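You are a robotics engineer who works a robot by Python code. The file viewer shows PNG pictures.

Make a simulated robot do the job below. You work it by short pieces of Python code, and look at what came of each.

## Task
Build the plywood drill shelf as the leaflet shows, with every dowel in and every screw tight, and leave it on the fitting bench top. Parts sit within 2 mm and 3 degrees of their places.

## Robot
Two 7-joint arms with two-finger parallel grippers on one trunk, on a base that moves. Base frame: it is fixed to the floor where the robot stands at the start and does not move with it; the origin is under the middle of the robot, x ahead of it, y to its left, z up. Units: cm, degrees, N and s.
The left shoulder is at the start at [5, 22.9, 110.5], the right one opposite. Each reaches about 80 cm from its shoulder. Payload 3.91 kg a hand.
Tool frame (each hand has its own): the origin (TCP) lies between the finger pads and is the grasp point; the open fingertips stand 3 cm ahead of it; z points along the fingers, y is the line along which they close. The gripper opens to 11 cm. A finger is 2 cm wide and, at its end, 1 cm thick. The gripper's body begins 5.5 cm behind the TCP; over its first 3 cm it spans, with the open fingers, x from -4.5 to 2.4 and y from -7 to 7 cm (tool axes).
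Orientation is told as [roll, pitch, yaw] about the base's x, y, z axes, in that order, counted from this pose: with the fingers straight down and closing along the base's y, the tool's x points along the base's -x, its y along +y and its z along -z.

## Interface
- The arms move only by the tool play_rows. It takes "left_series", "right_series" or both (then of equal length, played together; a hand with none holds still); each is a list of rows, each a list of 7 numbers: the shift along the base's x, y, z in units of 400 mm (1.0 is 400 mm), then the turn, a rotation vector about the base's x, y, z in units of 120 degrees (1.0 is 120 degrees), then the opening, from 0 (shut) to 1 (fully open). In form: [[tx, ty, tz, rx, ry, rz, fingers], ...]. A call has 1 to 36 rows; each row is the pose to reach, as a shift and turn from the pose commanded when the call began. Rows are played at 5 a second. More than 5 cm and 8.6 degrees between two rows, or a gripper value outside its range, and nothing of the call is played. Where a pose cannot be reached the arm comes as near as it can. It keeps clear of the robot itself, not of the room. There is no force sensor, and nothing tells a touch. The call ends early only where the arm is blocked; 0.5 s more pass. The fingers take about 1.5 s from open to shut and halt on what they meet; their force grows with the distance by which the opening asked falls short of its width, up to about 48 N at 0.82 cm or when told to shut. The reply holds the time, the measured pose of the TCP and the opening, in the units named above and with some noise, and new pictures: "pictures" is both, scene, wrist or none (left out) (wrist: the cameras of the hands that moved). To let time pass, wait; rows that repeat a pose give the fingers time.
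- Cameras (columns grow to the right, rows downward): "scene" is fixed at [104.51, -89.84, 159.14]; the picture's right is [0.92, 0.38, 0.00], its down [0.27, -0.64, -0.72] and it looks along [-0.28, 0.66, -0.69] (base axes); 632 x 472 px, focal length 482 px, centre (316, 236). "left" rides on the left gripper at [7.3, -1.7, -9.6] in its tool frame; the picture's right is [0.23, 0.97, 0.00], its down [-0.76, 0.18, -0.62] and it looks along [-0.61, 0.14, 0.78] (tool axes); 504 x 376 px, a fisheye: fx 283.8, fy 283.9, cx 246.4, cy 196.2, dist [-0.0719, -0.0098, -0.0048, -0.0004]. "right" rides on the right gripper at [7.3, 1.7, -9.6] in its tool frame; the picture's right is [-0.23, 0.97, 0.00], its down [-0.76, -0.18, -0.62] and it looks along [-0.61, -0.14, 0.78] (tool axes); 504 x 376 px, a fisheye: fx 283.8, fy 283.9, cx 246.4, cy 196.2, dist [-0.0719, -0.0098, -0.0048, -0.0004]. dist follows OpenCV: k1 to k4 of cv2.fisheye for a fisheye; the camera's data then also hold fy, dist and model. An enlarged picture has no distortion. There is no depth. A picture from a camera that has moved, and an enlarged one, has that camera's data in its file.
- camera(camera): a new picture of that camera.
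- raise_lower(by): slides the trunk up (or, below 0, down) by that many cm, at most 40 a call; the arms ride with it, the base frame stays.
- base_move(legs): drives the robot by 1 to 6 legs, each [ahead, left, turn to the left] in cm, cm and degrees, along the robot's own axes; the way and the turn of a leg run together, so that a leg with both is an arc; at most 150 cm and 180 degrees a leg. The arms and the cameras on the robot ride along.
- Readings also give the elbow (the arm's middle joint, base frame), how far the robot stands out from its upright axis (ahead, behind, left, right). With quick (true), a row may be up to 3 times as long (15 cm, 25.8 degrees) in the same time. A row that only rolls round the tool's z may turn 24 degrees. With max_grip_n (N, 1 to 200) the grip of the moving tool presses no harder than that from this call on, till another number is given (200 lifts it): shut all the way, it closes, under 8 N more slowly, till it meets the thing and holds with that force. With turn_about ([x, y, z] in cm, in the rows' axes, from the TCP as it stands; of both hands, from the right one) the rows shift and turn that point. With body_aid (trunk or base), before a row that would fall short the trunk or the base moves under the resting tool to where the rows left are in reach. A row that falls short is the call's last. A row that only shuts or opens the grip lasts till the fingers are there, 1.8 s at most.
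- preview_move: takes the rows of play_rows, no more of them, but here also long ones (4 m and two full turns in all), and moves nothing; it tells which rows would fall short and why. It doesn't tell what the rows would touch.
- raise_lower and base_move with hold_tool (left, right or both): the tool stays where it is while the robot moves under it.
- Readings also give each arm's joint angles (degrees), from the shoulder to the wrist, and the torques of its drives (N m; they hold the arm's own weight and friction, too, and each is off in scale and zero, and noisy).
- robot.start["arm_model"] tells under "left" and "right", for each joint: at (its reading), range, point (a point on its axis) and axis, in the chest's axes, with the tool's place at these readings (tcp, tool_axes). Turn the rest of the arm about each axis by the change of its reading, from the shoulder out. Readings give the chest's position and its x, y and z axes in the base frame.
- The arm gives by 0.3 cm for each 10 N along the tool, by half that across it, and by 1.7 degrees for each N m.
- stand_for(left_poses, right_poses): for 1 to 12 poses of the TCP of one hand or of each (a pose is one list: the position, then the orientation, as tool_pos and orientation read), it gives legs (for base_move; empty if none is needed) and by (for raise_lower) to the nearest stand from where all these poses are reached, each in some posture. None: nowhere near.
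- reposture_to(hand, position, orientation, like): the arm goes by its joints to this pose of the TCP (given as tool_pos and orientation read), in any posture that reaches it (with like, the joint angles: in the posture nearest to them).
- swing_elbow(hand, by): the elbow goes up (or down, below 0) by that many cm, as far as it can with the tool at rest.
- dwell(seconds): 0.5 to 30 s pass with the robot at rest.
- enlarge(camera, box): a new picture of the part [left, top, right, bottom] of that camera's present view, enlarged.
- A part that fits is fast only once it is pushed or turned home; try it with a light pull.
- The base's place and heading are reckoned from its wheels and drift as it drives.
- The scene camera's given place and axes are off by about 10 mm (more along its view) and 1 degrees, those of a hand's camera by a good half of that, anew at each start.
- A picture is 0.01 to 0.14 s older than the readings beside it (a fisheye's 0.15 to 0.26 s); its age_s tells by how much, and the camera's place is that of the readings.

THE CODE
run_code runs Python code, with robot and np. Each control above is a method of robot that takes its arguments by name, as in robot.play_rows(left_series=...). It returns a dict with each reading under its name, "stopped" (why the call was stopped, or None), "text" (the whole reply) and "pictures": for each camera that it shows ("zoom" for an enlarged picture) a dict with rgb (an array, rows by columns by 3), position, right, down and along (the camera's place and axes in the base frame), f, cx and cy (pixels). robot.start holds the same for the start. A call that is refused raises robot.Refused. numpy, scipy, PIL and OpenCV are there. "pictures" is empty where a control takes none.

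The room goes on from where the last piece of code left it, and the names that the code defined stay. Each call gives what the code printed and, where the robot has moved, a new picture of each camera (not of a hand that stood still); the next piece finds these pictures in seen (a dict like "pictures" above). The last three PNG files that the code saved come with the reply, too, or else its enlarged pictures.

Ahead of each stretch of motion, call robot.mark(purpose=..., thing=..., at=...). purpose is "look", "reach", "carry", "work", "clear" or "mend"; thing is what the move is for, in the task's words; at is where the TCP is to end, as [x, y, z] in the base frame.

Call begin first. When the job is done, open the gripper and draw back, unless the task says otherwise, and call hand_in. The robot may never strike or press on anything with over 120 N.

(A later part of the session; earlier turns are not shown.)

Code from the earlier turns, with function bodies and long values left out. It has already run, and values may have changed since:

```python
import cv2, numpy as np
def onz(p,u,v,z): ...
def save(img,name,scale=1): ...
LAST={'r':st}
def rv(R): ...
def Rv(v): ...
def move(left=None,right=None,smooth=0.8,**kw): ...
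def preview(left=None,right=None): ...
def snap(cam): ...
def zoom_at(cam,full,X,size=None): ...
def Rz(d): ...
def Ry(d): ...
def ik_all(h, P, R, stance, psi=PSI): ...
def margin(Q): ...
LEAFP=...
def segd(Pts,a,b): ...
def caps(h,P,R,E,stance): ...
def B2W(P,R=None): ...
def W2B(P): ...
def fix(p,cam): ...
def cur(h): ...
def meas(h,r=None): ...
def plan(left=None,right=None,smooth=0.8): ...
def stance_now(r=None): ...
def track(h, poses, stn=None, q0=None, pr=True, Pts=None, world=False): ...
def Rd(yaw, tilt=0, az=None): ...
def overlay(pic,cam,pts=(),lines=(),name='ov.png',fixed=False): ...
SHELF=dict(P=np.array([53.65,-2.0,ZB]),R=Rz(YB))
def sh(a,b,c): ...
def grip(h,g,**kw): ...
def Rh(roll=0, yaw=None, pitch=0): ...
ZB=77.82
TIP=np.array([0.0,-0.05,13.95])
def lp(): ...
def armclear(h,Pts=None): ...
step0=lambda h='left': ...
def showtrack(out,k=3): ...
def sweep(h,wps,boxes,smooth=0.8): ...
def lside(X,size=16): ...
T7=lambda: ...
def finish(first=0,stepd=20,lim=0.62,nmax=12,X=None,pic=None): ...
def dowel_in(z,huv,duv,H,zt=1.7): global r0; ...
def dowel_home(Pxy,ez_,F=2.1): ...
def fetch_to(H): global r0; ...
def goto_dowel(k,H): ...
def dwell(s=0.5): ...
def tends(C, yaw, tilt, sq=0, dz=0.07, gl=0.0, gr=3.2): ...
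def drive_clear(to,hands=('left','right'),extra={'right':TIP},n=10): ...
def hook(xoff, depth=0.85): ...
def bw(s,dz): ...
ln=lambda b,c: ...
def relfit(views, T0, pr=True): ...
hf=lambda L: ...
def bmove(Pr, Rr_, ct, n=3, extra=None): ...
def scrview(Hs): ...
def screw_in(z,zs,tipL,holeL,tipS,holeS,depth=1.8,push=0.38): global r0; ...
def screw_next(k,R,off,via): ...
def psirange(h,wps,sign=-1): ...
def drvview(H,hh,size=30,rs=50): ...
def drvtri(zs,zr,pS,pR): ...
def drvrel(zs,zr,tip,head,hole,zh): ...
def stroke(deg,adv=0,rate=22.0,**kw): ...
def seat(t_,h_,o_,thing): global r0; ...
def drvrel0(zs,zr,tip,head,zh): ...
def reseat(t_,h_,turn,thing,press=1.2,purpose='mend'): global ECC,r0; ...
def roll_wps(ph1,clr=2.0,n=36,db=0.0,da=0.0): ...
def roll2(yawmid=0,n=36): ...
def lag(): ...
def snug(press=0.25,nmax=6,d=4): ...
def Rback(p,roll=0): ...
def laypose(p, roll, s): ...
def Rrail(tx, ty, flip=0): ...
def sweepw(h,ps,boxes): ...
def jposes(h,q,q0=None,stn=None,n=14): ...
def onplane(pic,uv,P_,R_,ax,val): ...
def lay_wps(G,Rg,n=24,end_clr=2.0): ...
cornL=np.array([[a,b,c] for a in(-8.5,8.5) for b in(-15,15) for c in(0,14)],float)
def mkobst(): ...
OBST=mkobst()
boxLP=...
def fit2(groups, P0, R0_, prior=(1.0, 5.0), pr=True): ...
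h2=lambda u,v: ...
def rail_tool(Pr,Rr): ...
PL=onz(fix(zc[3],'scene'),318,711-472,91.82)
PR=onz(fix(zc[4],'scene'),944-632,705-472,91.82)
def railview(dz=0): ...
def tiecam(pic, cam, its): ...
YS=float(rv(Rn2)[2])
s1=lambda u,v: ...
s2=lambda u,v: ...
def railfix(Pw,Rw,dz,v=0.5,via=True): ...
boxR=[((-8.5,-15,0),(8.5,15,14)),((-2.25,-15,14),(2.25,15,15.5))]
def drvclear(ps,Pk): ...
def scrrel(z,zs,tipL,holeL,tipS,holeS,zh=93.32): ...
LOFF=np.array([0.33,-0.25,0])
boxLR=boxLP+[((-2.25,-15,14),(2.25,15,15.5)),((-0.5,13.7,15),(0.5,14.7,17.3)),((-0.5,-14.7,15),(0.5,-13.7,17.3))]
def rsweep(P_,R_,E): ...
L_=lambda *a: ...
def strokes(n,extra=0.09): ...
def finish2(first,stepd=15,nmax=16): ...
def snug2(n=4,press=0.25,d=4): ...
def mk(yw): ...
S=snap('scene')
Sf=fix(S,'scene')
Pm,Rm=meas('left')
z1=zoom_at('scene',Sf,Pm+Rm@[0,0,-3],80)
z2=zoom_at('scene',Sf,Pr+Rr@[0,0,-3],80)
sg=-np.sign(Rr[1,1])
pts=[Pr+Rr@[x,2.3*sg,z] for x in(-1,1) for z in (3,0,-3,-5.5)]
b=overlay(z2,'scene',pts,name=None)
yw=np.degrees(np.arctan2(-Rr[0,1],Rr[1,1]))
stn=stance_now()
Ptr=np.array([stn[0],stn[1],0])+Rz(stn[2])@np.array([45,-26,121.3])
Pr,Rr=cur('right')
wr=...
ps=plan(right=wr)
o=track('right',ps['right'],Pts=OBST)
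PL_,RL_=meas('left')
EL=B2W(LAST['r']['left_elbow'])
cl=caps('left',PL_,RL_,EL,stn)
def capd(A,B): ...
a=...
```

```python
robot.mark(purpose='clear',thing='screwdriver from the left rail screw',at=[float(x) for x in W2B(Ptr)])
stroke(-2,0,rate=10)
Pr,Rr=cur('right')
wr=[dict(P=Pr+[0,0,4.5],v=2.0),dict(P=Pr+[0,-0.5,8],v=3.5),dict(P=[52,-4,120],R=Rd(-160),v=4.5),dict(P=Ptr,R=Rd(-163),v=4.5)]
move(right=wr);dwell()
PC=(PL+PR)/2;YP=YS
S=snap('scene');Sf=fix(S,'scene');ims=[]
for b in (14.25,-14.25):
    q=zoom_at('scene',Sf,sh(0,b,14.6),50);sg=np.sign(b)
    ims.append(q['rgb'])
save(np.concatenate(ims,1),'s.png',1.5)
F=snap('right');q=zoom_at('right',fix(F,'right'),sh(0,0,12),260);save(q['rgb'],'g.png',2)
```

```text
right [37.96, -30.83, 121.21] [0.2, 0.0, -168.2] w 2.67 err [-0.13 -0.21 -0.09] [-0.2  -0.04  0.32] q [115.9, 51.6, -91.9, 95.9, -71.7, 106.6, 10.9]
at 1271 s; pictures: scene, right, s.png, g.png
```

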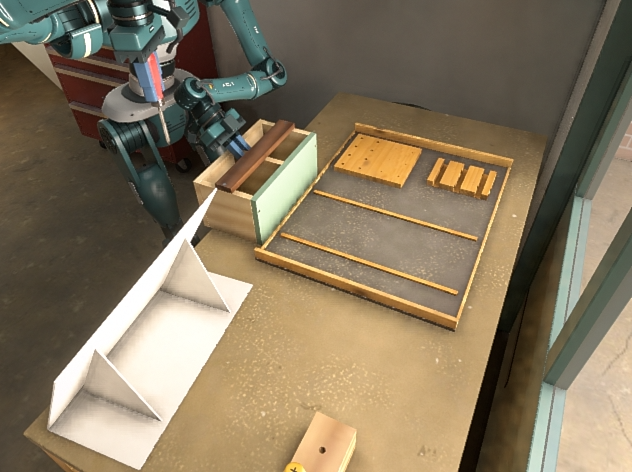

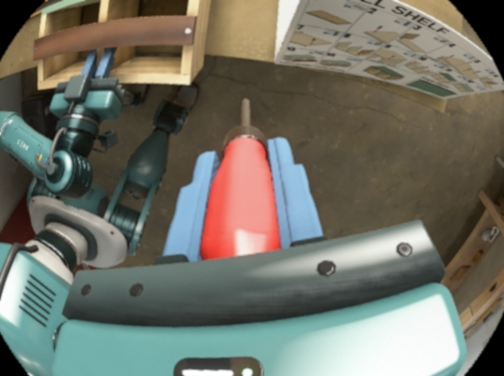

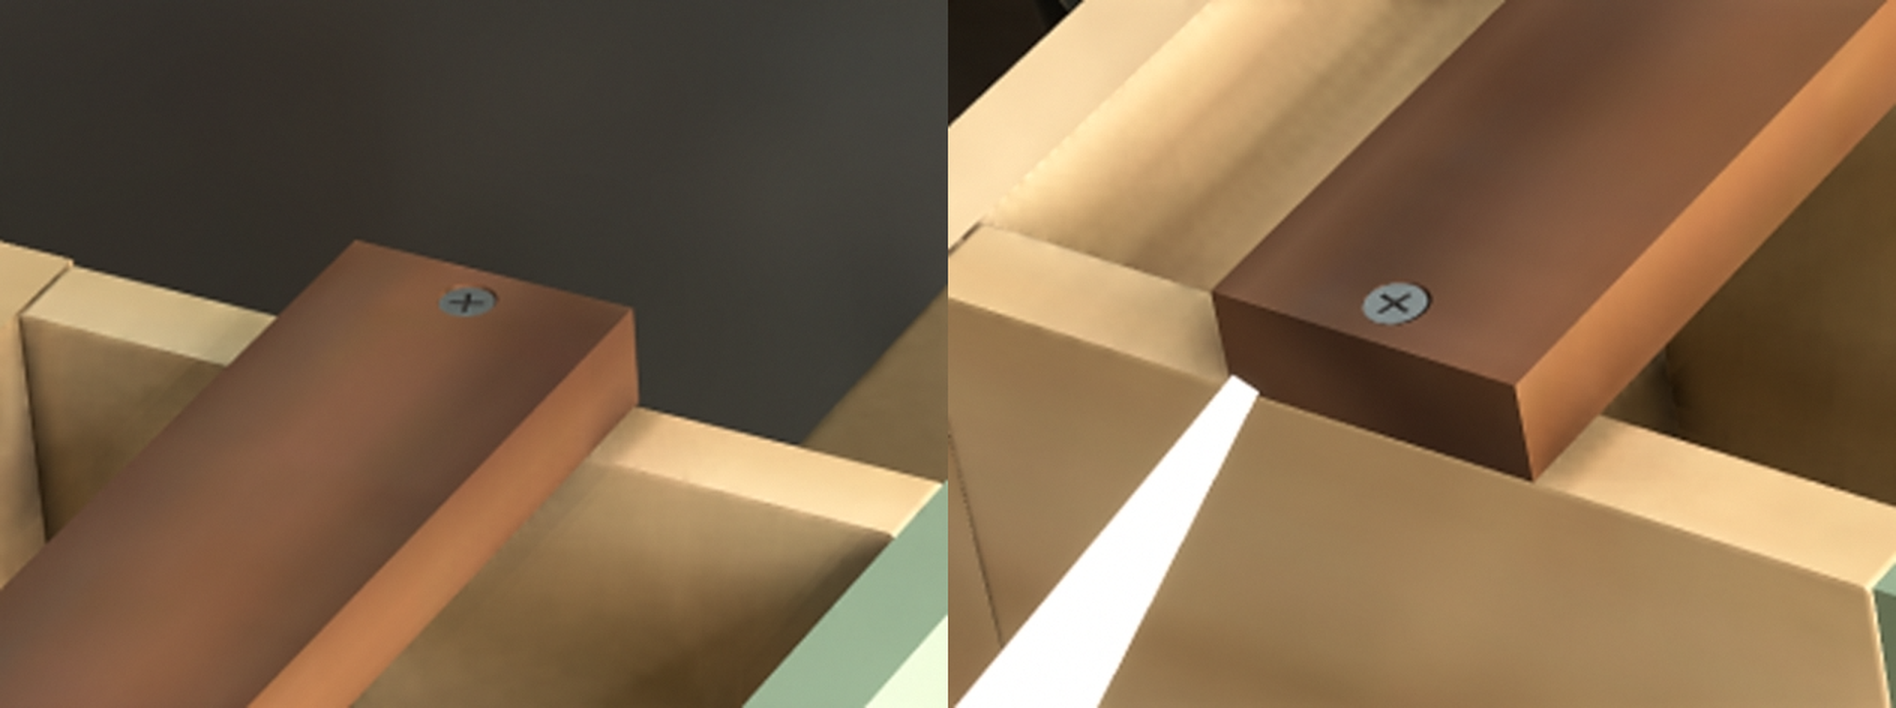

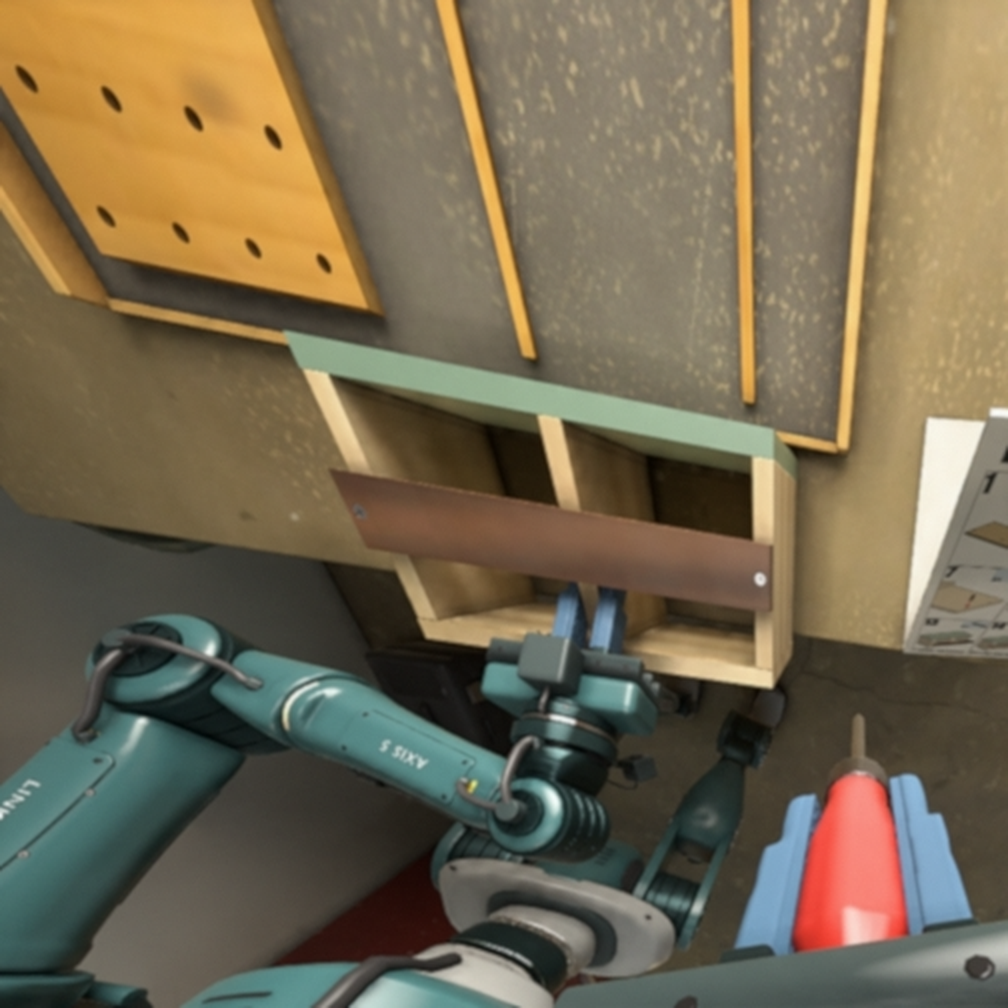

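```python
Pl,Rl=cur('left');Pm,Rm=meas('left');print(SHELF['R'].T@(Pl-SHELF['P']),SHELF['R'].T@(Pm-SHELF['P']))
boxF=boxLP+[((-2.25,-15,14),(2.25,15,15.5))]
bb=float((SHELF['R'].T@(Pm-SHELF['P']))[1]);LO=np.array([0.3,0,0.2])
g4=0.38
G=sh(4.2,bb,11.2)+LO
wl=[dict(g=g4,n=2),dict(P=Pl-4.5*Rl[:,2],v=2.5),dict(P=sh(-4.5,bb,20.6),R=Rd(YS,30,YS)),dict(P=sh(2.5,bb,21.0)+LO,R=Rd(YS,3,YS)),dict(P=sh(4.2,bb,18.5)+LO,R=Rd(YS)),dict(P=G,v=2.0)]
sweep('left',wl,boxF)
o=track('left',plan(left=wl)['left'],Pts=mkobst());showtrack(o,2)
psirange('left',wl)
preview(wl,None)
```

```text
[-3.68 -0.18 13.49] [-3.73 -0.29 13.65]
sweep [-0.5, 0.5, 1.0, 0.3, 0.9, 1.3, 2.0, 2.0, 2.2, 2.3, 1.6, 0.8, 1.1, 1.1, 1.1, 1.1]
left n 16 min margin -7.6 min clear -1.3 max jump 12 end q [34.0, -19.0, -23.0, 73.0, -2.0, -111.0, 44.0] E [37.4 15.2 99.2] psi 178.0
[48.0, -5.0, 91.0] [35.0, 1.0, -76.0, 102.0, -12.0, -110.0, 84.0] [41.0, 24.0, 97.0] -142.0 -1.3 0
[48.0, -5.0, 92.0] [34.0, -0.0, -75.0, 104.0, -13.0, -111.0, 83.0] [40.0, 24.0, 97.0] -144.0 -1.3 2
[46.0, -5.0, 95.0] [27.0, -6.0, -67.0, 108.0, -20.0, -116.0, 71.0] [36.0, 22.0, 95.0] -156.0 0.6 8
[48.0, -6.0, 98.0] [20.0, -19.0, -46.0, 106.0, -27.0, -118.0, 49.0] [31.0, 17.0, 96.0] -178.0 3.3 12
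[52.0, -6.0, 99.0] [25.0, -28.0, -29.0, 97.0, -26.0, -120.0, 37.0] [31.0, 13.0, 99.0] 170.0 3.5 8
[55.0, -6.0, 98.0] [34.0, -30.0, -16.0, 84.0, -19.0, -122.0, 35.0] [35.0, 11.0, 101.0] 166.0 2.8 7
[57.0, -6.0, 94.0] [35.0, -25.0, -17.0, 76.0, -11.0, -118.0, 38.0] [36.0, 13.0, 101.0] 170.0 -1.1 3
[57.0, -6.0, 90.0] [34.0, -21.0, -22.0, 74.0, -4.0, -113.0, 43.0] [37.0, 15.0, 99.0] 176.0 -1.1 4
[57.0, -6.0, 89.0] [34.0, -19.0, -23.0, 73.0, -2.0, -111.0, 44.0] [37.0, 15.0, 99.0] 178.0 -1.1 2
[48, -5, 91] (np.float64(-196.0), np.float64(-44.0)) 18 | [48, -5, 91] (np.float64(-196.0), np.float64(-44.0)) 18 | [48, -5, 92] (np.float64(-196.0), np.float64(-48.0)) 17 | [46, -5, 94] (np.float64(-196.0), np.float64(-48.0)) 16 | [46, -5, 95] (np.float64(-188.0), np.float64(-44.0)) 17 | [47, -5, 97] (np.float64(-184.0), np.float64(-32.0)) 20 | [48, -6, 98] (np.float64(-116.0), np.float64(-24.0)) 24 | [50, -6, 99] (np.float64(-120.0), np.float64(-20.0)) 28 | [52, -6, 99] (np.float64(-124.0), np.float64(-16.0)) 30 | [53, -6, 99] (np.float64(-128.0), np.float64(-20.0)) 31 | [55, -6, 98] (np.float64(-132.0), np.float64(-24.0)) 31 | [56, -6, 96] (np.float64(-140.0), np.float64(-28.0)) 31 | [57, -6, 94] (np.float64(-148.0), np.float64(-32.0)) 31 | [57, -6, 92] (np.float64(-156.0), np.float64(-32.0)) 30 | [57, -6, 90] (np.float64(-184.0), np.float64(-32.0)) 30 | [57, -6, 89] (np.float64(-184.0), np.float64(-36.0)) 30 | 
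every row is in reach
at 1271 s; pictures: scene
```

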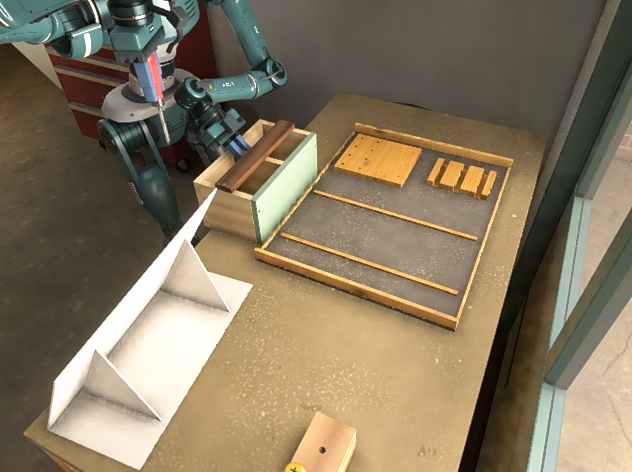

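```python
def up_wps(G,Rg,C1,Y1,n=24,c0=1.2,end_clr=2.4):
    C0=sh(0,0,7);rel=G-C0;cr=np.array([sh(*k)-C0 for k in cornL]);out=[];lows=[]
    for s in np.linspace(0,1,n+1):
        Q=Rz((Y1-YS)*s)@Rv(SHELF['R'][:,1]*(-90*s));low=(cr@Q.T)[:,2].min();ss=s*s*(3-2*s)
        clr=c0+(end_clr-c0)*s+0.3*np.sin(np.pi*s);C=np.r_[C0[:2]+(np.array(C1)-C0[:2])*ss,ZB-low+clr]
        out.append(dict(P=C+Q@rel,R=Q@Rg,v=3.0,w=5.0));lows.append(C+cr@Q.T)
    return out,np.array(lows)
C1=[53.5,-5.6];Y1=-3.5
wu,lows=up_wps(G,Rd(YS),C1,Y1)
print([w['P'].round(1).tolist() for w in wu[::4]])
Q_,E_,ps_=ik_all('left',Pl,Rl,stn,np.arange(-180,180,10.));k=Q_[:,5]<0
for q,e,p in zip(Q_[k],E_[k],ps_[k]):
    if -150<=p<=-50 and margin(q)>0: print(p,q.round().tolist(),e.round(1),round(float(margin(q)),1))
allw=wl+wu+[dict(P=wu[-1]['P']-[0,0,2.4]),dict(P=wu[-1]['P']-[9,0,2.4])]
psirange('left',allw)
```

```text
[[56.6, -6.1, 90.4], [55.4, -6.0, 93.7], [54.2, -5.9, 96.1], [52.9, -5.8, 97.2], [51.6, -5.8, 97.0], [50.3, -5.7, 95.7], [49.1, -5.6, 93.2]]
-150.0 [29.0, -1.0, -70.0, 102.0, -19.0, -108.0, 77.0] [38.1 23.9 95.5] 7.2
-140.0 [37.0, 1.0, -77.0, 102.0, -10.0, -110.0, 86.0] [41.4 23.9 97.5] 5.3
-130.0 [44.0, 2.0, -83.0, 102.0, -1.0, -110.0, 94.0] [ 44.4  23.6 100.1] 4.5
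-120.0 [52.0, 3.0, -90.0, 102.0, 8.0, -110.0, 102.0] [ 46.9  23.  103. ] 5.0
-110.0 [59.0, 2.0, -97.0, 102.0, 17.0, -108.0, 110.0] [ 49.   22.  106.2] 6.8
-100.0 [67.0, 1.0, -104.0, 102.0, 25.0, -105.0, 118.0] [ 50.4  20.8 109.6] 9.6
-90.0 [74.0, -1.0, -110.0, 102.0, 33.0, -102.0, 125.0] [ 51.2  19.4 113.2] 13.5
-80.0 [81.0, -4.0, -116.0, 102.0, 40.0, -97.0, 132.0] [ 51.4  17.7 116.7] 18.2
-70.0 [88.0, -8.0, -122.0, 102.0, 47.0, -91.0, 137.0] [ 50.9  15.9 120.1] 14.9
-60.0 [95.0, -12.0, -127.0, 102.0, 53.0, -85.0, 142.0] [ 49.7  14.  123.3] 10.5
-50.0 [101.0, -17.0, -132.0, 102.0, 58.0, -79.0, 147.0] [ 48.   12.  126.3] 5.7
[48, -5, 91] (np.float64(-196.0), np.float64(-44.0)) 18 | [48, -5, 91] (np.float64(-196.0), np.float64(-44.0)) 18 | [48, -5, 92] (np.float64(-196.0), np.float64(-48.0)) 16 | [46, -5, 94] (np.float64(-192.0), np.float64(-48.0)) 16 | [46, -5, 96] (np.float64(-188.0), np.float64(-40.0)) 17 | [47, -5, 97] (np.float64(-184.0), np.float64(-32.0)) 21 | [49, -6, 98] (np.float64(-116.0), np.float64(-24.0)) 26 | [50, -6, 99] (np.float64(-120.0), np.float64(-16.0)) 28 | [52, -6, 99] (np.float64(-128.0), np.float64(-16.0)) 31 | [54, -6, 99] (np.float64(-132.0), np.float64(-24.0)) 32 | [56, -6, 97] (np.float64(-136.0), np.float64(-28.0)) 31 | [57, -6, 95] (np.float64(-144.0), np.float64(-28.0)) 31 | [57, -6, 93] (np.float64(-152.0), np.float64(-32.0)) 30 | [57, -6, 91] (np.float64(-164.0), np.float64(-32.0)) 30 | [57, -6, 90] (np.float64(-184.0), np.float64(-32.0)) 30 | [56, -6, 91] (np.float64(-184.0), np.float64(-32.0)) 31 | [56, -6, 92] (np.float64(-164.0), np.float64(-28.0)) 31 | [56, -6, 93] (np.float64(-180.0), np.float64(-28.0)) 31 | [55, -6, 94] (np.float64(-180.0), np.float64(-24.0)) 31 | [55, -6, 95] (np.float64(-180.0), np.float64(-24.0)) 30 | [54, -6,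 96] (np.float64(-180.0), np.float64(-20.0)) 29 | [54, -6, 96] (np.float64(-180.0), np.float64(-24.0)) 27 | [54, -6, 97] (np.float64(-184.0), np.float64(-24.0)) 25 | [53, -6, 97] (np.float64(-184.0), np.float64(-28.0)) 23 | [53, -6, 97] (np.float64(-188.0), np.float64(-32.0)) 21 | [52, -6, 97] (np.float64(-188.0), np.float64(-36.0)) 18 | [52, -6, 97] (np.float64(-192.0), np.float64(-40.0)) 15 | [51, -6, 97] (np.float64(-196.0), np.float64(-44.0)) 17 | [51, -6, 96] (np.float64(-200.0), np.float64(-52.0)) 18 | [51, -6, 96] (np.float64(-200.0), np.float64(-56.0)) 19 | [50, -6, 95] (np.float64(-204.0), np.float64(-60.0)) 20 | [50, -6, 95] (np.float64(-208.0), np.float64(-128.0)) 21 | [49, -6, 94] (np.float64(-208.0), np.float64(-128.0)) 21 | [48, -6, 92] (np.float64(-212.0), np.float64(-128.0)) 21 | [46, -6, 91] (np.float64(-216.0), np.float64(-132.0)) 20 | [42, -6, 91] (np.float64(-220.0), np.float64(-144.0)) 18 | [40, -6, 91] (np.float64(-224.0), np.float64(-148.0)) 17 |
at 1271 s; pictures: none, as the robot has not moved
```

```python
for w in [wl[3],wl[4],wl[5],wu[8],wu[16],wu[20],wu[24],dict(P=wu[-1]['P']-[0,0,2.4],R=wu[-1]['R']),dict(P=wu[-1]['P']-[7,0,2.4],R=wu[-1]['R'])]:
    Q_,E_,ps_=ik_all('left',w['P'],w.get('R',Rd(YS)),stn,np.array([-160,-140,-125,-110.]));k=Q_[:,5]<0
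    print(w['P'].round(1))
    for p0 in (-160,-140,-125,-110):
        kk=k&(ps_==p0)
        if kk.any():
            i=np.where(kk)[0][np.argmax(margin(Q_[kk]))];print('   ',p0,Q_[i].round().tolist(),E_[i].round(1),round(float(margin(Q_[i])),1))
print([j['range'] for j in robot.start['arm_model']['left']['joints']] if 'joints' in robot.start['arm_model']['left'] else robot.start['arm_model']['left'])
```

```text
[54.9 -6.  99. ]
    -160 [46.0, -11.0, -38.0, 84.0, 21.0, -124.0, 62.0] [ 43.4  17.5 102.3] -8.6
    -140 [55.0, -1.0, -52.0, 84.0, 43.0, -116.0, 75.0] [ 48.1  20.9 105.6] -1.4
    -125 [64.0, 4.0, -63.0, 84.0, 56.0, -109.0, 83.0] [ 50.9  22.7 109.2] 6.4
    -110 [73.0, 8.0, -76.0, 84.0, 69.0, -100.0, 87.0] [ 52.9  23.8 113.6] 15.5
[56.6 -6.1 96.5]
    -160 [46.0, -10.0, -37.0, 77.0, 23.0, -119.0, 60.0] [ 43.8  17.8 102.4] -4.3
    -140 [55.0, -1.0, -52.0, 77.0, 44.0, -112.0, 71.0] [ 48.   20.9 105.5] 2.7
    -125 [63.0, 4.0, -64.0, 77.0, 57.0, -105.0, 78.0] [ 50.7  22.6 108.8] 10.0
    -110 [72.0, 7.0, -76.0, 77.0, 70.0, -96.0, 82.0] [ 52.6  23.6 112.8] 18.5
[56.6 -6.1 89.2]
    -160 [41.0, -8.0, -39.0, 72.0, 20.0, -109.0, 58.0] [ 42.2  19.  100.2] 5.9
    -140 [50.0, -1.0, -55.0, 72.0, 39.0, -103.0, 69.0] [ 46.4  21.7 102.9] 11.9
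    -125 [57.0, 4.0, -67.0, 72.0, 53.0, -97.0, 75.0] [ 49.2  23.  106. ] 18.4
    -110 [66.0, 6.0, -80.0, 72.0, 65.0, -89.0, 80.0] [ 51.3  23.5 109.6] 26.1
[54.2 -5.9 96.1]
    -160 [33.0, -8.0, -49.0, 98.0, -8.0, -112.0, 60.0] [38.9 20.  97.4] 3.0
    -140 [45.0, 0.0, -62.0, 98.0, 11.0, -112.0, 77.0] [ 45.   22.5 101. ] 3.5
    -125 [56.0, 5.0, -72.0, 98.0, 25.0, -108.0, 88.0] [ 48.8  23.5 105.1] 7.0
    -110 [66.0, 7.0, -83.0, 98.0, 37.0, -102.0, 98.0] [ 51.6  23.9 110. ] 13.0
[51.6 -5.8 97. ]
    -160 [23.0, -5.0, -64.0, 104.0, -41.0, -101.0, 65.0] [34.8 22.8 94.3] 13.9
    -140 [38.0, 0.0, -76.0, 104.0, -25.0, -110.0, 78.0] [41.8 23.3 98. ] 5.1
    -125 [49.0, 2.0, -85.0, 104.0, -11.0, -114.0, 91.0] [ 46.1  22.9 102. ] 1.4
    -110 [61.0, 2.0, -95.0, 104.0, 3.0, -115.0, 104.0] [ 49.3  21.8 106.9] 0.5
[50.3 -5.7 95.7]
    -160 [19.0, -3.0, -70.0, 99.0, -58.0, -95.0, 73.0] [33.2 24.6 93.3] 20.1
    -140 [34.0, 1.0, -83.0, 99.0, -43.0, -106.0, 83.0] [40.  24.1 96.6] 8.6
    -125 [45.0, 1.0, -93.0, 99.0, -30.0, -113.0, 93.0] [ 44.3  22.9 100.2] 1.6
    -110 [56.0, -1.0, -103.0, 99.0, -15.0, -118.0, 105.0] [ 47.4  21.  104.6] -2.9
[49.1 -5.6 93.2]
    -160 [17.0, -2.0, -75.0, 89.0, -75.0, -91.0, 85.0] [31.9 25.6 92.7] 21.1
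    -140 [30.0, -0.0, -89.0, 89.0, -60.0, -104.0, 91.0] [38.1 24.5 95.4] 11.1
    -125 [40.0, -1.0, -100.0, 89.0, -47.0, -112.0, 98.0] [42.  22.7 98.4] 2.5
    -110 [50.0, -4.0, -111.0, 89.0, -32.0, -119.0, 107.0] [ 44.8  20.3 102. ] -4.2
[49.1 -5.6 90.8]
    -160 [16.0, -2.0, -76.0, 84.0, -75.0, -90.0, 90.0] [31.6 25.5 92.6] 20.9
    -140 [29.0, -0.0, -90.0, 84.0, -60.0, -103.0, 95.0] [37.5 24.4 95.1] 12.2
    -125 [39.0, -2.0, -101.0, 84.0, -47.0, -111.0, 101.0] [41.2 22.6 97.9] 4.1
    -110 [48.0, -4.0, -112.0, 84.0, -32.0, -117.0, 110.0] [ 44.   20.1 101.2] -2.4
[42.1 -5.6 90.8]
    -160 [15.0, -4.0, -86.0, 85.0, -75.0, -102.0, 90.0] [30.4 24.7 92.5] 13.5
    -140 [29.0, -5.0, -100.0, 85.0, -59.0, -114.0, 95.0] [36.1 22.3 95. ] 0.8
    -125 [38.0, -8.0, -110.0, 85.0, -45.0, -122.0, 102.0] [39.4 19.8 97.8] -7.2
    -110 [47.0, -12.0, -120.0, 85.0, -28.0, -128.0, 113.0] [ 41.7  16.8 101.1] -13.3
{'at': [99.89, 33.1, -82.54, 77.97, -84.39, 104.24, -133.87], 'range': [[-66.0, 170.0], [-23.0, 147.0], [-147.0, 147.0], [2.0, 144.0], [-164.0, 164.0], [-115.0, 115.0], [-172.0, 172.0]], 'point': [[5.0, 16.46, 0.0], [5.0, 22.9, 0.0], [12.67, 27.98, 1.34], [31.61, 38.17, 4.9], [39.46, 32.88, 7.45], [53.17, 18.63, 12.47], [53.17, 18.63, 6.97]], 'axis': [[0.0, -1.0, 0.0], [-0.1717, 0.0, 0.9852], [-0.8253, -0.5461, -0.1438], [0.2401, -0.1088, -0.9646], [-0.672, 0.6985, -0.246], [0.7207, 0.6933, -0.0002], [0.0001, 0.0002, 1.0]], 'slides': [False, False, False, False, False, False, False], 'tcp': [53.16, 18.63, -6.53], 'tool_axes': [[-1.0, -0.0003, 0.0001], [-0.0003, 1.0, -0.0002], [-0.0001, -0.0002, -1.0]]}
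at 1271 s; pictures: none, as the robot has not moved
```

```python
ax=SHELF['R'][:,0]
def rl(d,R): return Rv(ax*d)@R
print(rl(-12,Rd(YS))[:,2])
wl=[dict(g=g4,n=2),dict(P=Pl-4.2*Rl[:,2],R=rl(-4,Rl),v=2.5),dict(P=sh(-4.5,bb,20.2),R=rl(-14,Rd(YS,32,YS))),dict(P=sh(2.8,bb+0.5,20.5)+LO,R=rl(-14,Rd(YS,12,YS))),dict(P=sh(4.0,bb+0.4,17.5)+LO,R=rl(-8,Rd(YS,4,YS)),v=3),dict(P=sh(4.2,bb,14)+LO,R=Rd(YS),v=2.5),dict(P=G,v=2.0)]
sweep('left',wl,boxF)
ps=plan(left=wl)['left'];o=track('left',ps,Pts=mkobst());showtrack(o,2)
r_=[]
for P_,R_,g_ in ps:
    P_,R_=B2W(P_,R_);Q_,E_,ps_=ik_all('left',P_,R_,stn,np.array([-142.]));k=Q_[:,5]<0;r_.append(round(float(margin(Q_[k]).max())))
print(r_)
preview(wl+wu[::2]+[dict(P=wu[-1]['P']-[0,0,2.4])],None)
```

```text
[-0.01 -0.21 -0.98]
sweep [-0.5, 0.5, 1.0, 0.2, 0.8, 0.9, 1.2, 0.9, 1.1, 0.9, 0.6, 1.0, 1.0, 1.1, 1.1]
left n 15 min margin 2.6 min clear -1.3 max jump 9 end q [44.0, -5.0, -46.0, 73.0, 28.0, -107.0, 63.0] E [ 44.   20.3 101.1] psi -152.0
[48.0, -5.0, 91.0] [35.0, 1.0, -76.0, 102.0, -12.0, -110.0, 84.0] [41.0, 24.0, 97.0] -142.0 -1.3 0
[48.0, -5.0, 92.0] [34.0, 0.0, -75.0, 104.0, -13.0, -111.0, 83.0] [40.0, 24.0, 97.0] -144.0 -1.3 2
[46.0, -5.0, 95.0] [29.0, -2.0, -69.0, 111.0, -16.0, -112.0, 78.0] [38.0, 24.0, 96.0] -152.0 0.4 4
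[48.0, -5.0, 98.0] [28.0, -3.0, -56.0, 114.0, -5.0, -111.0, 73.0] [38.0, 23.0, 96.0] -158.0 3.0 7
[53.0, -5.0, 98.0] [34.0, -4.0, -43.0, 106.0, 12.0, -112.0, 67.0] [41.0, 22.0, 97.0] -160.0 3.4 9
[56.0, -6.0, 96.0] [41.0, -4.0, -39.0, 91.0, 25.0, -112.0, 64.0] [43.0, 21.0, 100.0] -158.0 1.2 8
[57.0, -6.0, 92.0] [45.0, -4.0, -44.0, 77.0, 30.0, -110.0, 64.0] [45.0, 20.0, 102.0] -152.0 -1.2 6
[57.0, -6.0, 89.0] [44.0, -5.0, -46.0, 73.0, 28.0, -107.0, 63.0] [44.0, 20.0, 101.0] -152.0 -1.1 1
[57.0, -6.0, 89.0] [44.0, -5.0, -46.0, 73.0, 28.0, -107.0, 63.0] [44.0, 20.0, 101.0] -152.0 -1.1 1
[6, 5, 4, 2, 1, 2, 4, 7, 8, 9, 9, 8, 8, 10, 11]
every row is in reach
at 1271 s; pictures: scene
```

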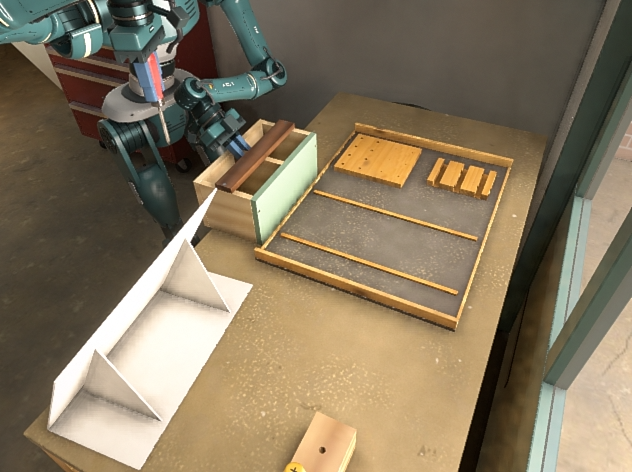

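```python
G=sh(4.3,bb,11.2)+LO
wl=[dict(P=Pl+0.25*Rl[:,0],g=g4,n=2),dict(P=Pl-4.8*Rl[:,2]+0.4*Rl[:,0],R=rl(-6,Rl),v=2.2),dict(P=sh(-5.0,bb,21.2),R=rl(-17,Rd(YS,32,YS)),v=3.2),dict(P=sh(3.6,bb+0.6,21.6)+LO,R=rl(-17,Rd(YS,10,YS)),v=3.2),dict(P=sh(4.3,bb+0.5,17.5)+LO,R=rl(-8,Rd(YS,3,YS)),v=2.5),dict(P=sh(4.3,bb+0.1,14)+LO,R=Rd(YS),v=2.2),dict(P=G,v=2.0)]
m=sweep('left',wl,boxF)
ps=plan(left=wl)['left'];o=track('left',ps,Pts=mkobst())
if min(margin(a[0]) for a in o)>1:
    robot.mark(purpose='reach',thing='shelf (divider, to stand it up)',at=[float(x) for x in W2B(G)])
    move(left=wl);dwell()
    S=snap('scene');Sf=fix(S,'scene');Pm,Rm=meas('left');print(SHELF['R'].T@(Pm-SHELF['P']));armclear('left',mkobst())
    z1=zoom_at('scene',Sf,sh(4,0,14),70);F=snap('left');z2=zoom_at('left',fix(F,'left'),sh(3,0,14),200)
    save(z1['rgb'],'s.png',1.5);save(z2['rgb'],'g.png',1.5)
```

```text
sweep [-0.4, 0.6, 1.1, 0.5, 0.8, 0.8, 1.7, 1.9, 1.9, 2.1, 1.7, 1.3, 1.1, 1.1, 1.1, 1.1]
left n 16 min margin 2.8 min clear -1.3 max jump 9 end q [44.0, -5.0, -46.0, 73.0, 28.0, -107.0, 62.0] E [ 44.   20.2 101.1] psi -152.0
left [50.64, -10.09, 89.3] [0.0, 0.2, -9.2] w 4.16 err [ 0.02 -0.07  0.08] [0.03 0.2  0.02] q [43.4, -6.3, -43.8, 72.1, 26.3, -107.8, 61.1]
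[ 4.67 -0.34 11.5 ]
elbow [ 43.4  19.7 101. ] clear -1.0
at 1275 s; pictures: scene, left, s.png, g.png
```

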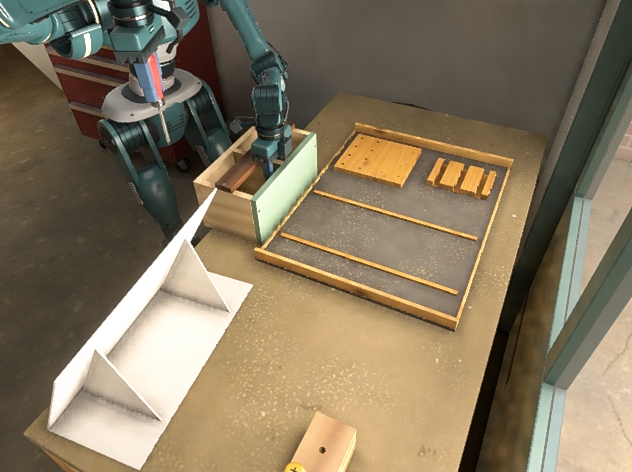

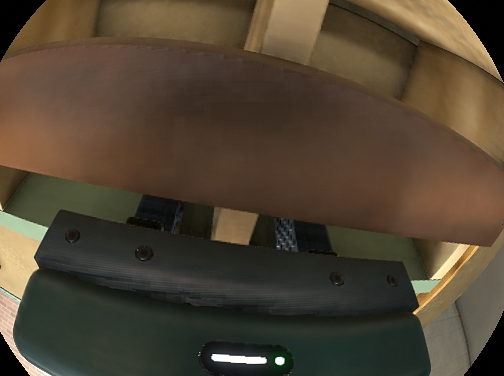

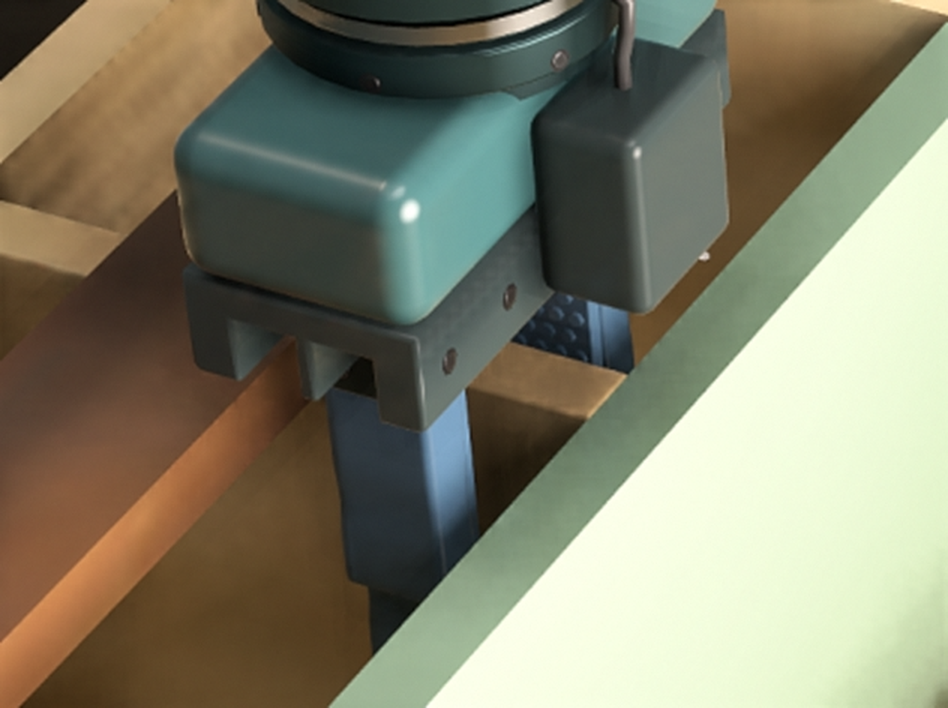

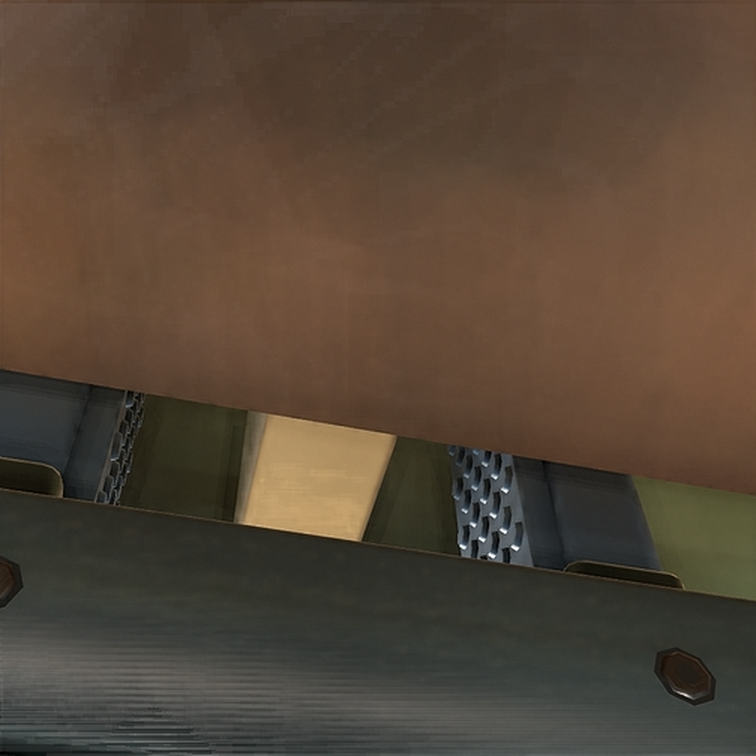

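```python
grip('left',0,max_grip_n=200)
r0=LAST['r'];Gc,Rgc=cur('left');Pm0,Rm0=meas('left')
wu,lows=up_wps(Gc,Rgc,C1,Y1,c0=1.3)
robot.mark(purpose='carry',thing='shelf (stand it upright on the bench)',at=[float(x) for x in W2B(wu[-1]['P']-[0,0,2.4])])
move(left=[dict(P=Gc+[0,0,0.9],v=1.5)]+wu[1:5]);dwell();step0('left')
Pm,Rm=meas('left');Qm=Rm@Rm0.T
shp=lambda a,b,c:Pm+Qm@(sh(a,b,c)-Pm0)
S=snap('scene');Sf=fix(S,'scene');z1=zoom_at('scene',Sf,shp(0,0,7),170)
save(overlay(z1,'scene',[shp(*k) for k in cornL],name=None),'s.png',2)
```

```text
left [50.65, -9.96, 89.29] [-0.1, 0.3, -9.3] w 1.47 err [0.03 0.06 0.07] [-0.05  0.31 -0.08] q [43.5, -6.2, -43.8, 72.1, 26.4, -107.8, 61.0]
left [49.42, -9.79, 93.78] [-0.2, -15.0, -9.0] w 1.45 err [-0.02  0.03 -0.08] [-0.19  0.03  0.14] q [42.9, -3.5, -50.6, 88.3, 18.3, -111.4, 68.3]
cmd [55.54 -5.99 93.86] meas [55.56 -6.14 93.71] err [ 0.02 -0.15 -0.15] rot [-0.19  0.01  0.04] F [ 1.7  2.8 12.8 -0.2  0.7 -0.1]
at 1278 s; pictures: scene, left, s.png
```

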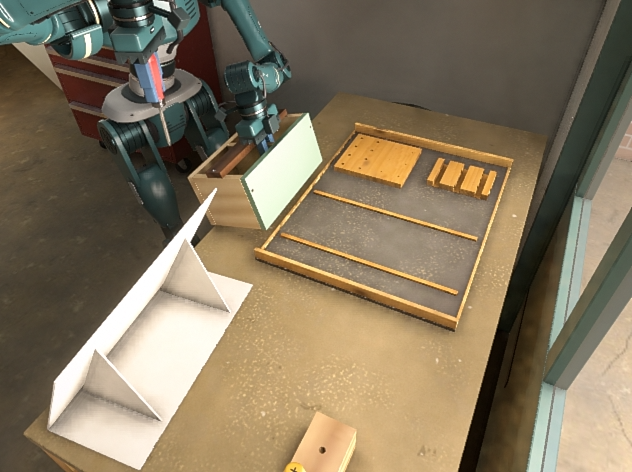

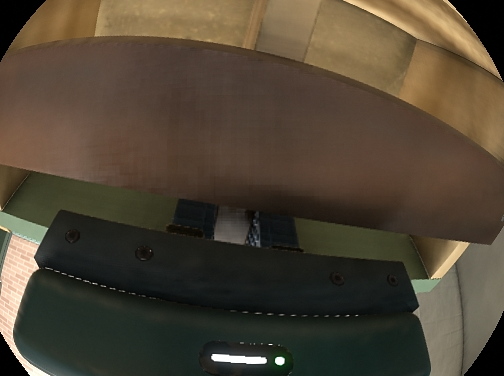

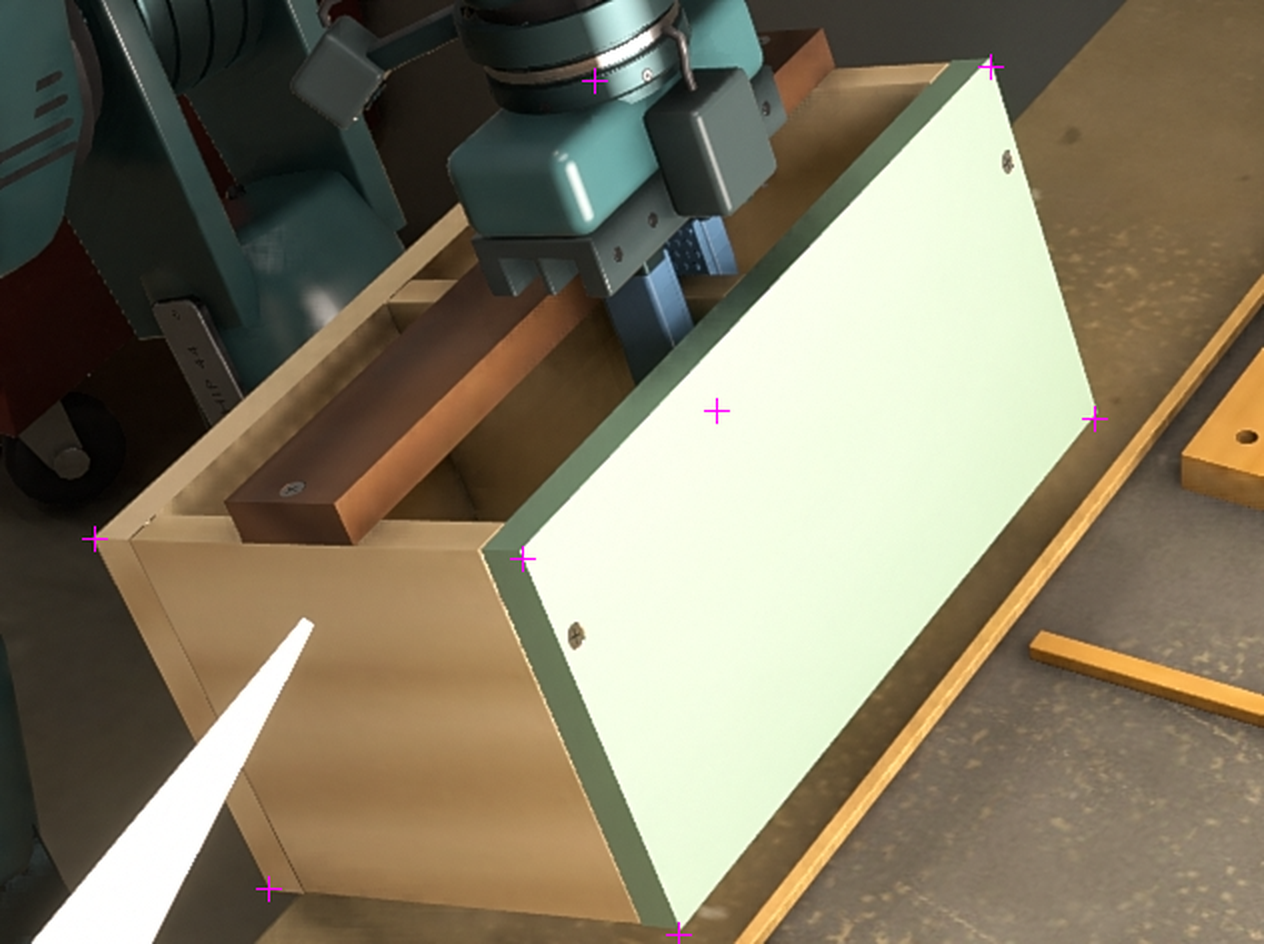

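```python
ps=plan(left=wu[5:])['left'];o=track('left',ps,Pts=LEAFP);showtrack(o,4)
move(left=wu[5:]);dwell();step0('left')
Pm,Rm=meas('left');Qm=Rm@Rm0.T
S=snap('scene');Sf=fix(S,'scene');z1=zoom_at('scene',Sf,shp(0,0,7),190)
save(overlay(z1,'scene',[shp(*k) for k in cornL],name=None),'s.png',2)
print(np.array([shp(*k) for k in cornL]).round(2))
```

```text
left n 17 min margin 0.5 min clear 20.2 max jump 8 end q [36.0, -0.0, -96.0, 89.0, -53.0, -109.0, 94.0] E [40.6 23.5 96.9] psi -132.0
[55.0, -6.0, 94.0] [44.0, -2.0, -54.0, 90.0, 19.0, -111.0, 71.0] [45.0, 22.0, 101.0] -146.0 20.2 3
[54.0, -6.0, 97.0] [51.0, 3.0, -71.0, 101.0, 14.0, -111.0, 85.0] [47.0, 23.0, 103.0] -130.0 21.7 4
[52.0, -6.0, 97.0] [53.0, 2.0, -85.0, 104.0, -2.0, -114.0, 93.0] [48.0, 23.0, 104.0] -122.0 22.9 4
[50.0, -6.0, 96.0] [43.0, 1.0, -91.0, 100.0, -31.0, -113.0, 90.0] [44.0, 23.0, 100.0] -128.0 23.5 8
[49.0, -6.0, 93.0] [36.0, -0.0, -96.0, 89.0, -53.0, -109.0, 94.0] [41.0, 24.0, 97.0] -132.0 23.3 2
[49.0, -6.0, 93.0] [36.0, -0.0, -96.0, 89.0, -53.0, -109.0, 94.0] [41.0, 24.0, 97.0] -132.0 23.3 2
left [43.03, -8.87, 93.21] [14.3, -89.1, -23.4] w 1.5 err [-0.03 -0.05 -0.11] [ 0.36  0.83 -0.08] q [27.6, -0.4, -86.8, 89.2, -61.8, -101.9, 88.9]
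cmd [49.09 -5.6  93.32] meas [49.12 -5.68 93.16] err [ 0.03 -0.07 -0.16] rot [0.11 0.17 0.02] F [-3.6  1.3 11.2  0.2 -0.7  0.3]
[[ 59.73 -21.11  80.06]
 [ 45.75 -20.29  80.02]
 [ 61.5    8.84  80.07]
 [ 47.52   9.66  80.04]
 [ 59.69 -21.11  97.06]
 [ 45.72 -20.29  97.02]
 [ 61.46   8.83  97.07]
 [ 47.48   9.66  97.04]]
at 1283 s; pictures: scene, left, s.png
```

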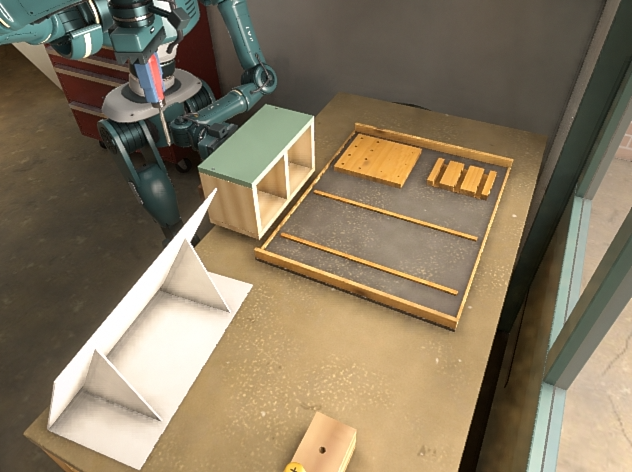

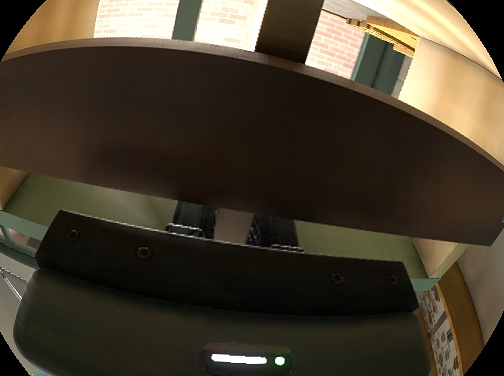

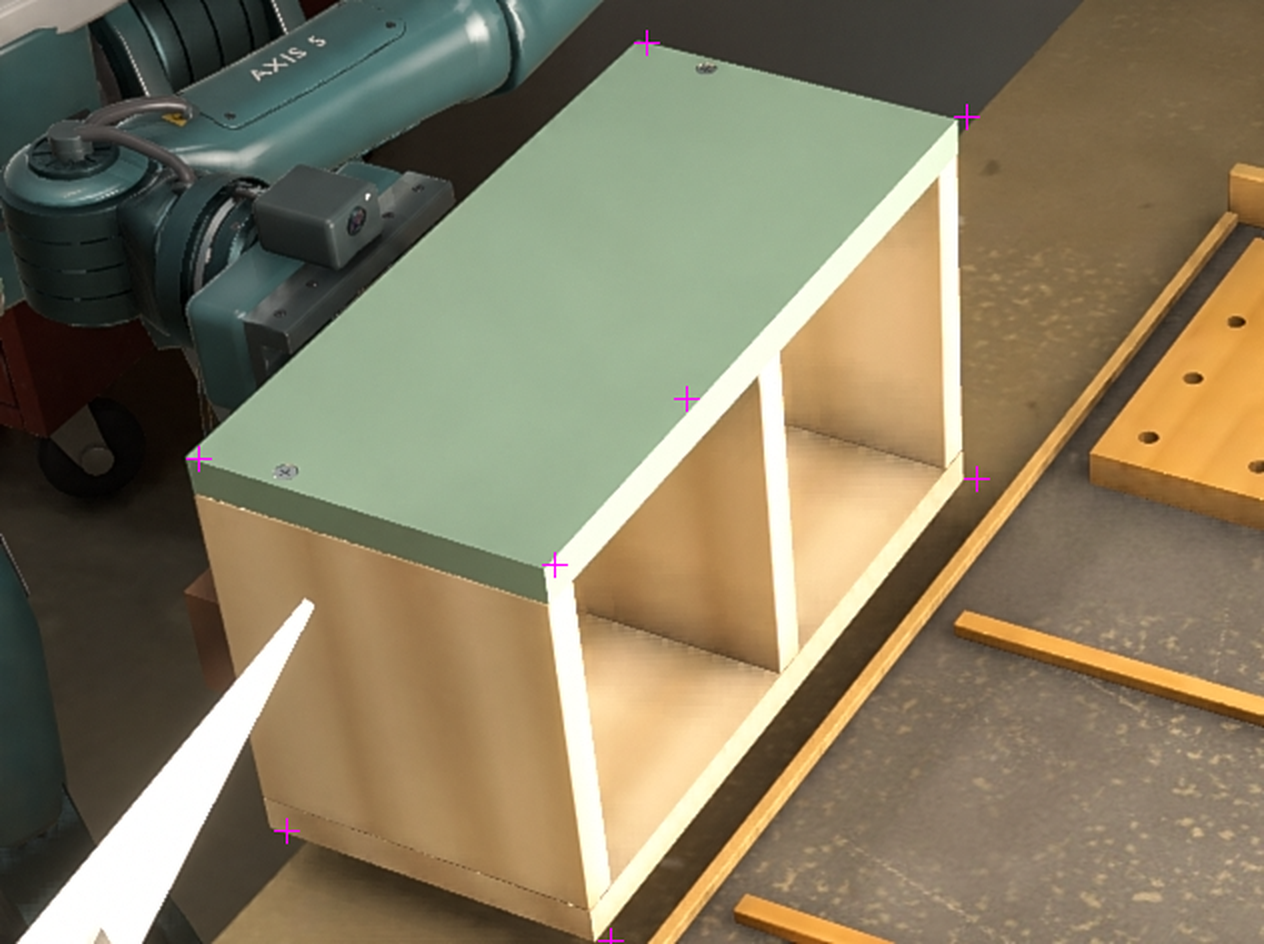

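```python
zf=fix(z1,'scene')
its=[((186,456),(8.5,-15,14)),((544,567),(8.5,-15,0)),((958,121),(8.5,15,0)),((636,41),(8.5,15,14)),((964,478),(-8.5,15,0)),((594,940),(-8.5,-15,0)),((273,826),(-8.5,-15,14))]
its=[((u/2,v/2),m) for (u,v),m in its]
Pf,Rf=fit2([(zf,its,0.05,0.01)],shp(0,0,0),Qm@SHELF['R'],prior=(0.5,5.0))
print(np.array([Pf+Rf@k for k in cornL]).round(2))
for u,v in ((650,944),(1228,212)): p=onz(zf,u/2,v/2,79.6);print('lip',p.round(2),round(p[0]-0.06*p[1],2))
for u,v in ((215,944),(300,846),(975,115),(1083,0)): p=onz(zf,u/2,v/2,ZB);print('edge',p.round(2),round(p[0]-0.06*p[1],2))
print([round(float(p[0]-0.06*p[1]),2) for p in [Pf+Rf@k for k in cornL[:4]]])
```

```text
d [-0.47 -0.05 -0.19  0.09  0.78 -0.04] sd [0.07 0.11 0.1  0.1  0.13 0.1 ] off [-0. -0. -0.] chi 0.58
[[ 59.13 -21.15  79.86]
 [ 45.15 -20.31  80.02]
 [ 60.92   8.8   79.89]
 [ 46.94   9.63  80.05]
 [ 59.32 -21.18  96.85]
 [ 45.35 -20.34  97.01]
 [ 61.11   8.77  96.89]
 [ 47.14   9.6   97.05]]
lip [ 60.93 -20.4   79.6 ] 62.15
lip [64.3  32.45 79.6 ] 62.36
edge [ 44.95 -24.7   77.82] 46.44
edge [ 45.13 -18.97  77.82] 46.27
edge [48.77 39.13 77.82] 46.43
edge [49.65 51.66 77.82] 46.55
[60.4, 46.37, 60.39, 46.37]
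at 1283 s; pictures: none, as the robot has not moved
```

```python
Pc,Rc=cur('left');Pm,Rm=meas('left')
Rt=Rz(-3.45)@Ry(-90);Qc=Rt@Rf.T;print(rv(Qc))
bc=Pf+Rf@[-8.5,0,7];bt=np.array([54.15+0.06*bc[1],bc[1],ZB])
Pt=bt+Qc@(Pm-bc)+(Pc-Pm)*[1,1,0];Rtt=Qc@Rc;print(Pt,Pc)
r0=LAST['r']
move(left=[dict(P=Pt+[0,0,1.7],R=Rtt,v=0.8),dict(P=Pt+[0,0,0.4],v=0.7),dict(P=Pt+[0,0,-0.15],v=0.35)]);dwell();step0('left')
S=snap('scene');Sf=fix(S,'scene');z1=zoom_at('scene',Sf,bt+[0,0,7.5],200)
P2=bt-Rt@[-8.5,0,7]
save(overlay(z1,'scene',[P2+Rt@k for k in cornL],name=None),'s.png',2)
```

```text
[-0.1  -0.65 -0.03]
[49.71 -5.58 90.98] [49.09 -5.6  93.32]
left [43.54, -8.82, 91.09] [-178.7, -88.3, 169.7] w 1.48 err [-0.14  0.03  0.26] [-0.14 -1.04  0.05] q [24.4, -0.8, -84.7, 83.3, -67.0, -97.7, 93.1]
cmd [49.71 -5.58 90.83] meas [49.56 -5.56 91.09] err [-0.15  0.02  0.26] rot [-0.04 -1.04 -0.05] F [-0.8  2.5 -8.4 -0.1 -0.1  0.1]
at 1285 s; pictures: scene, left, s.png
```

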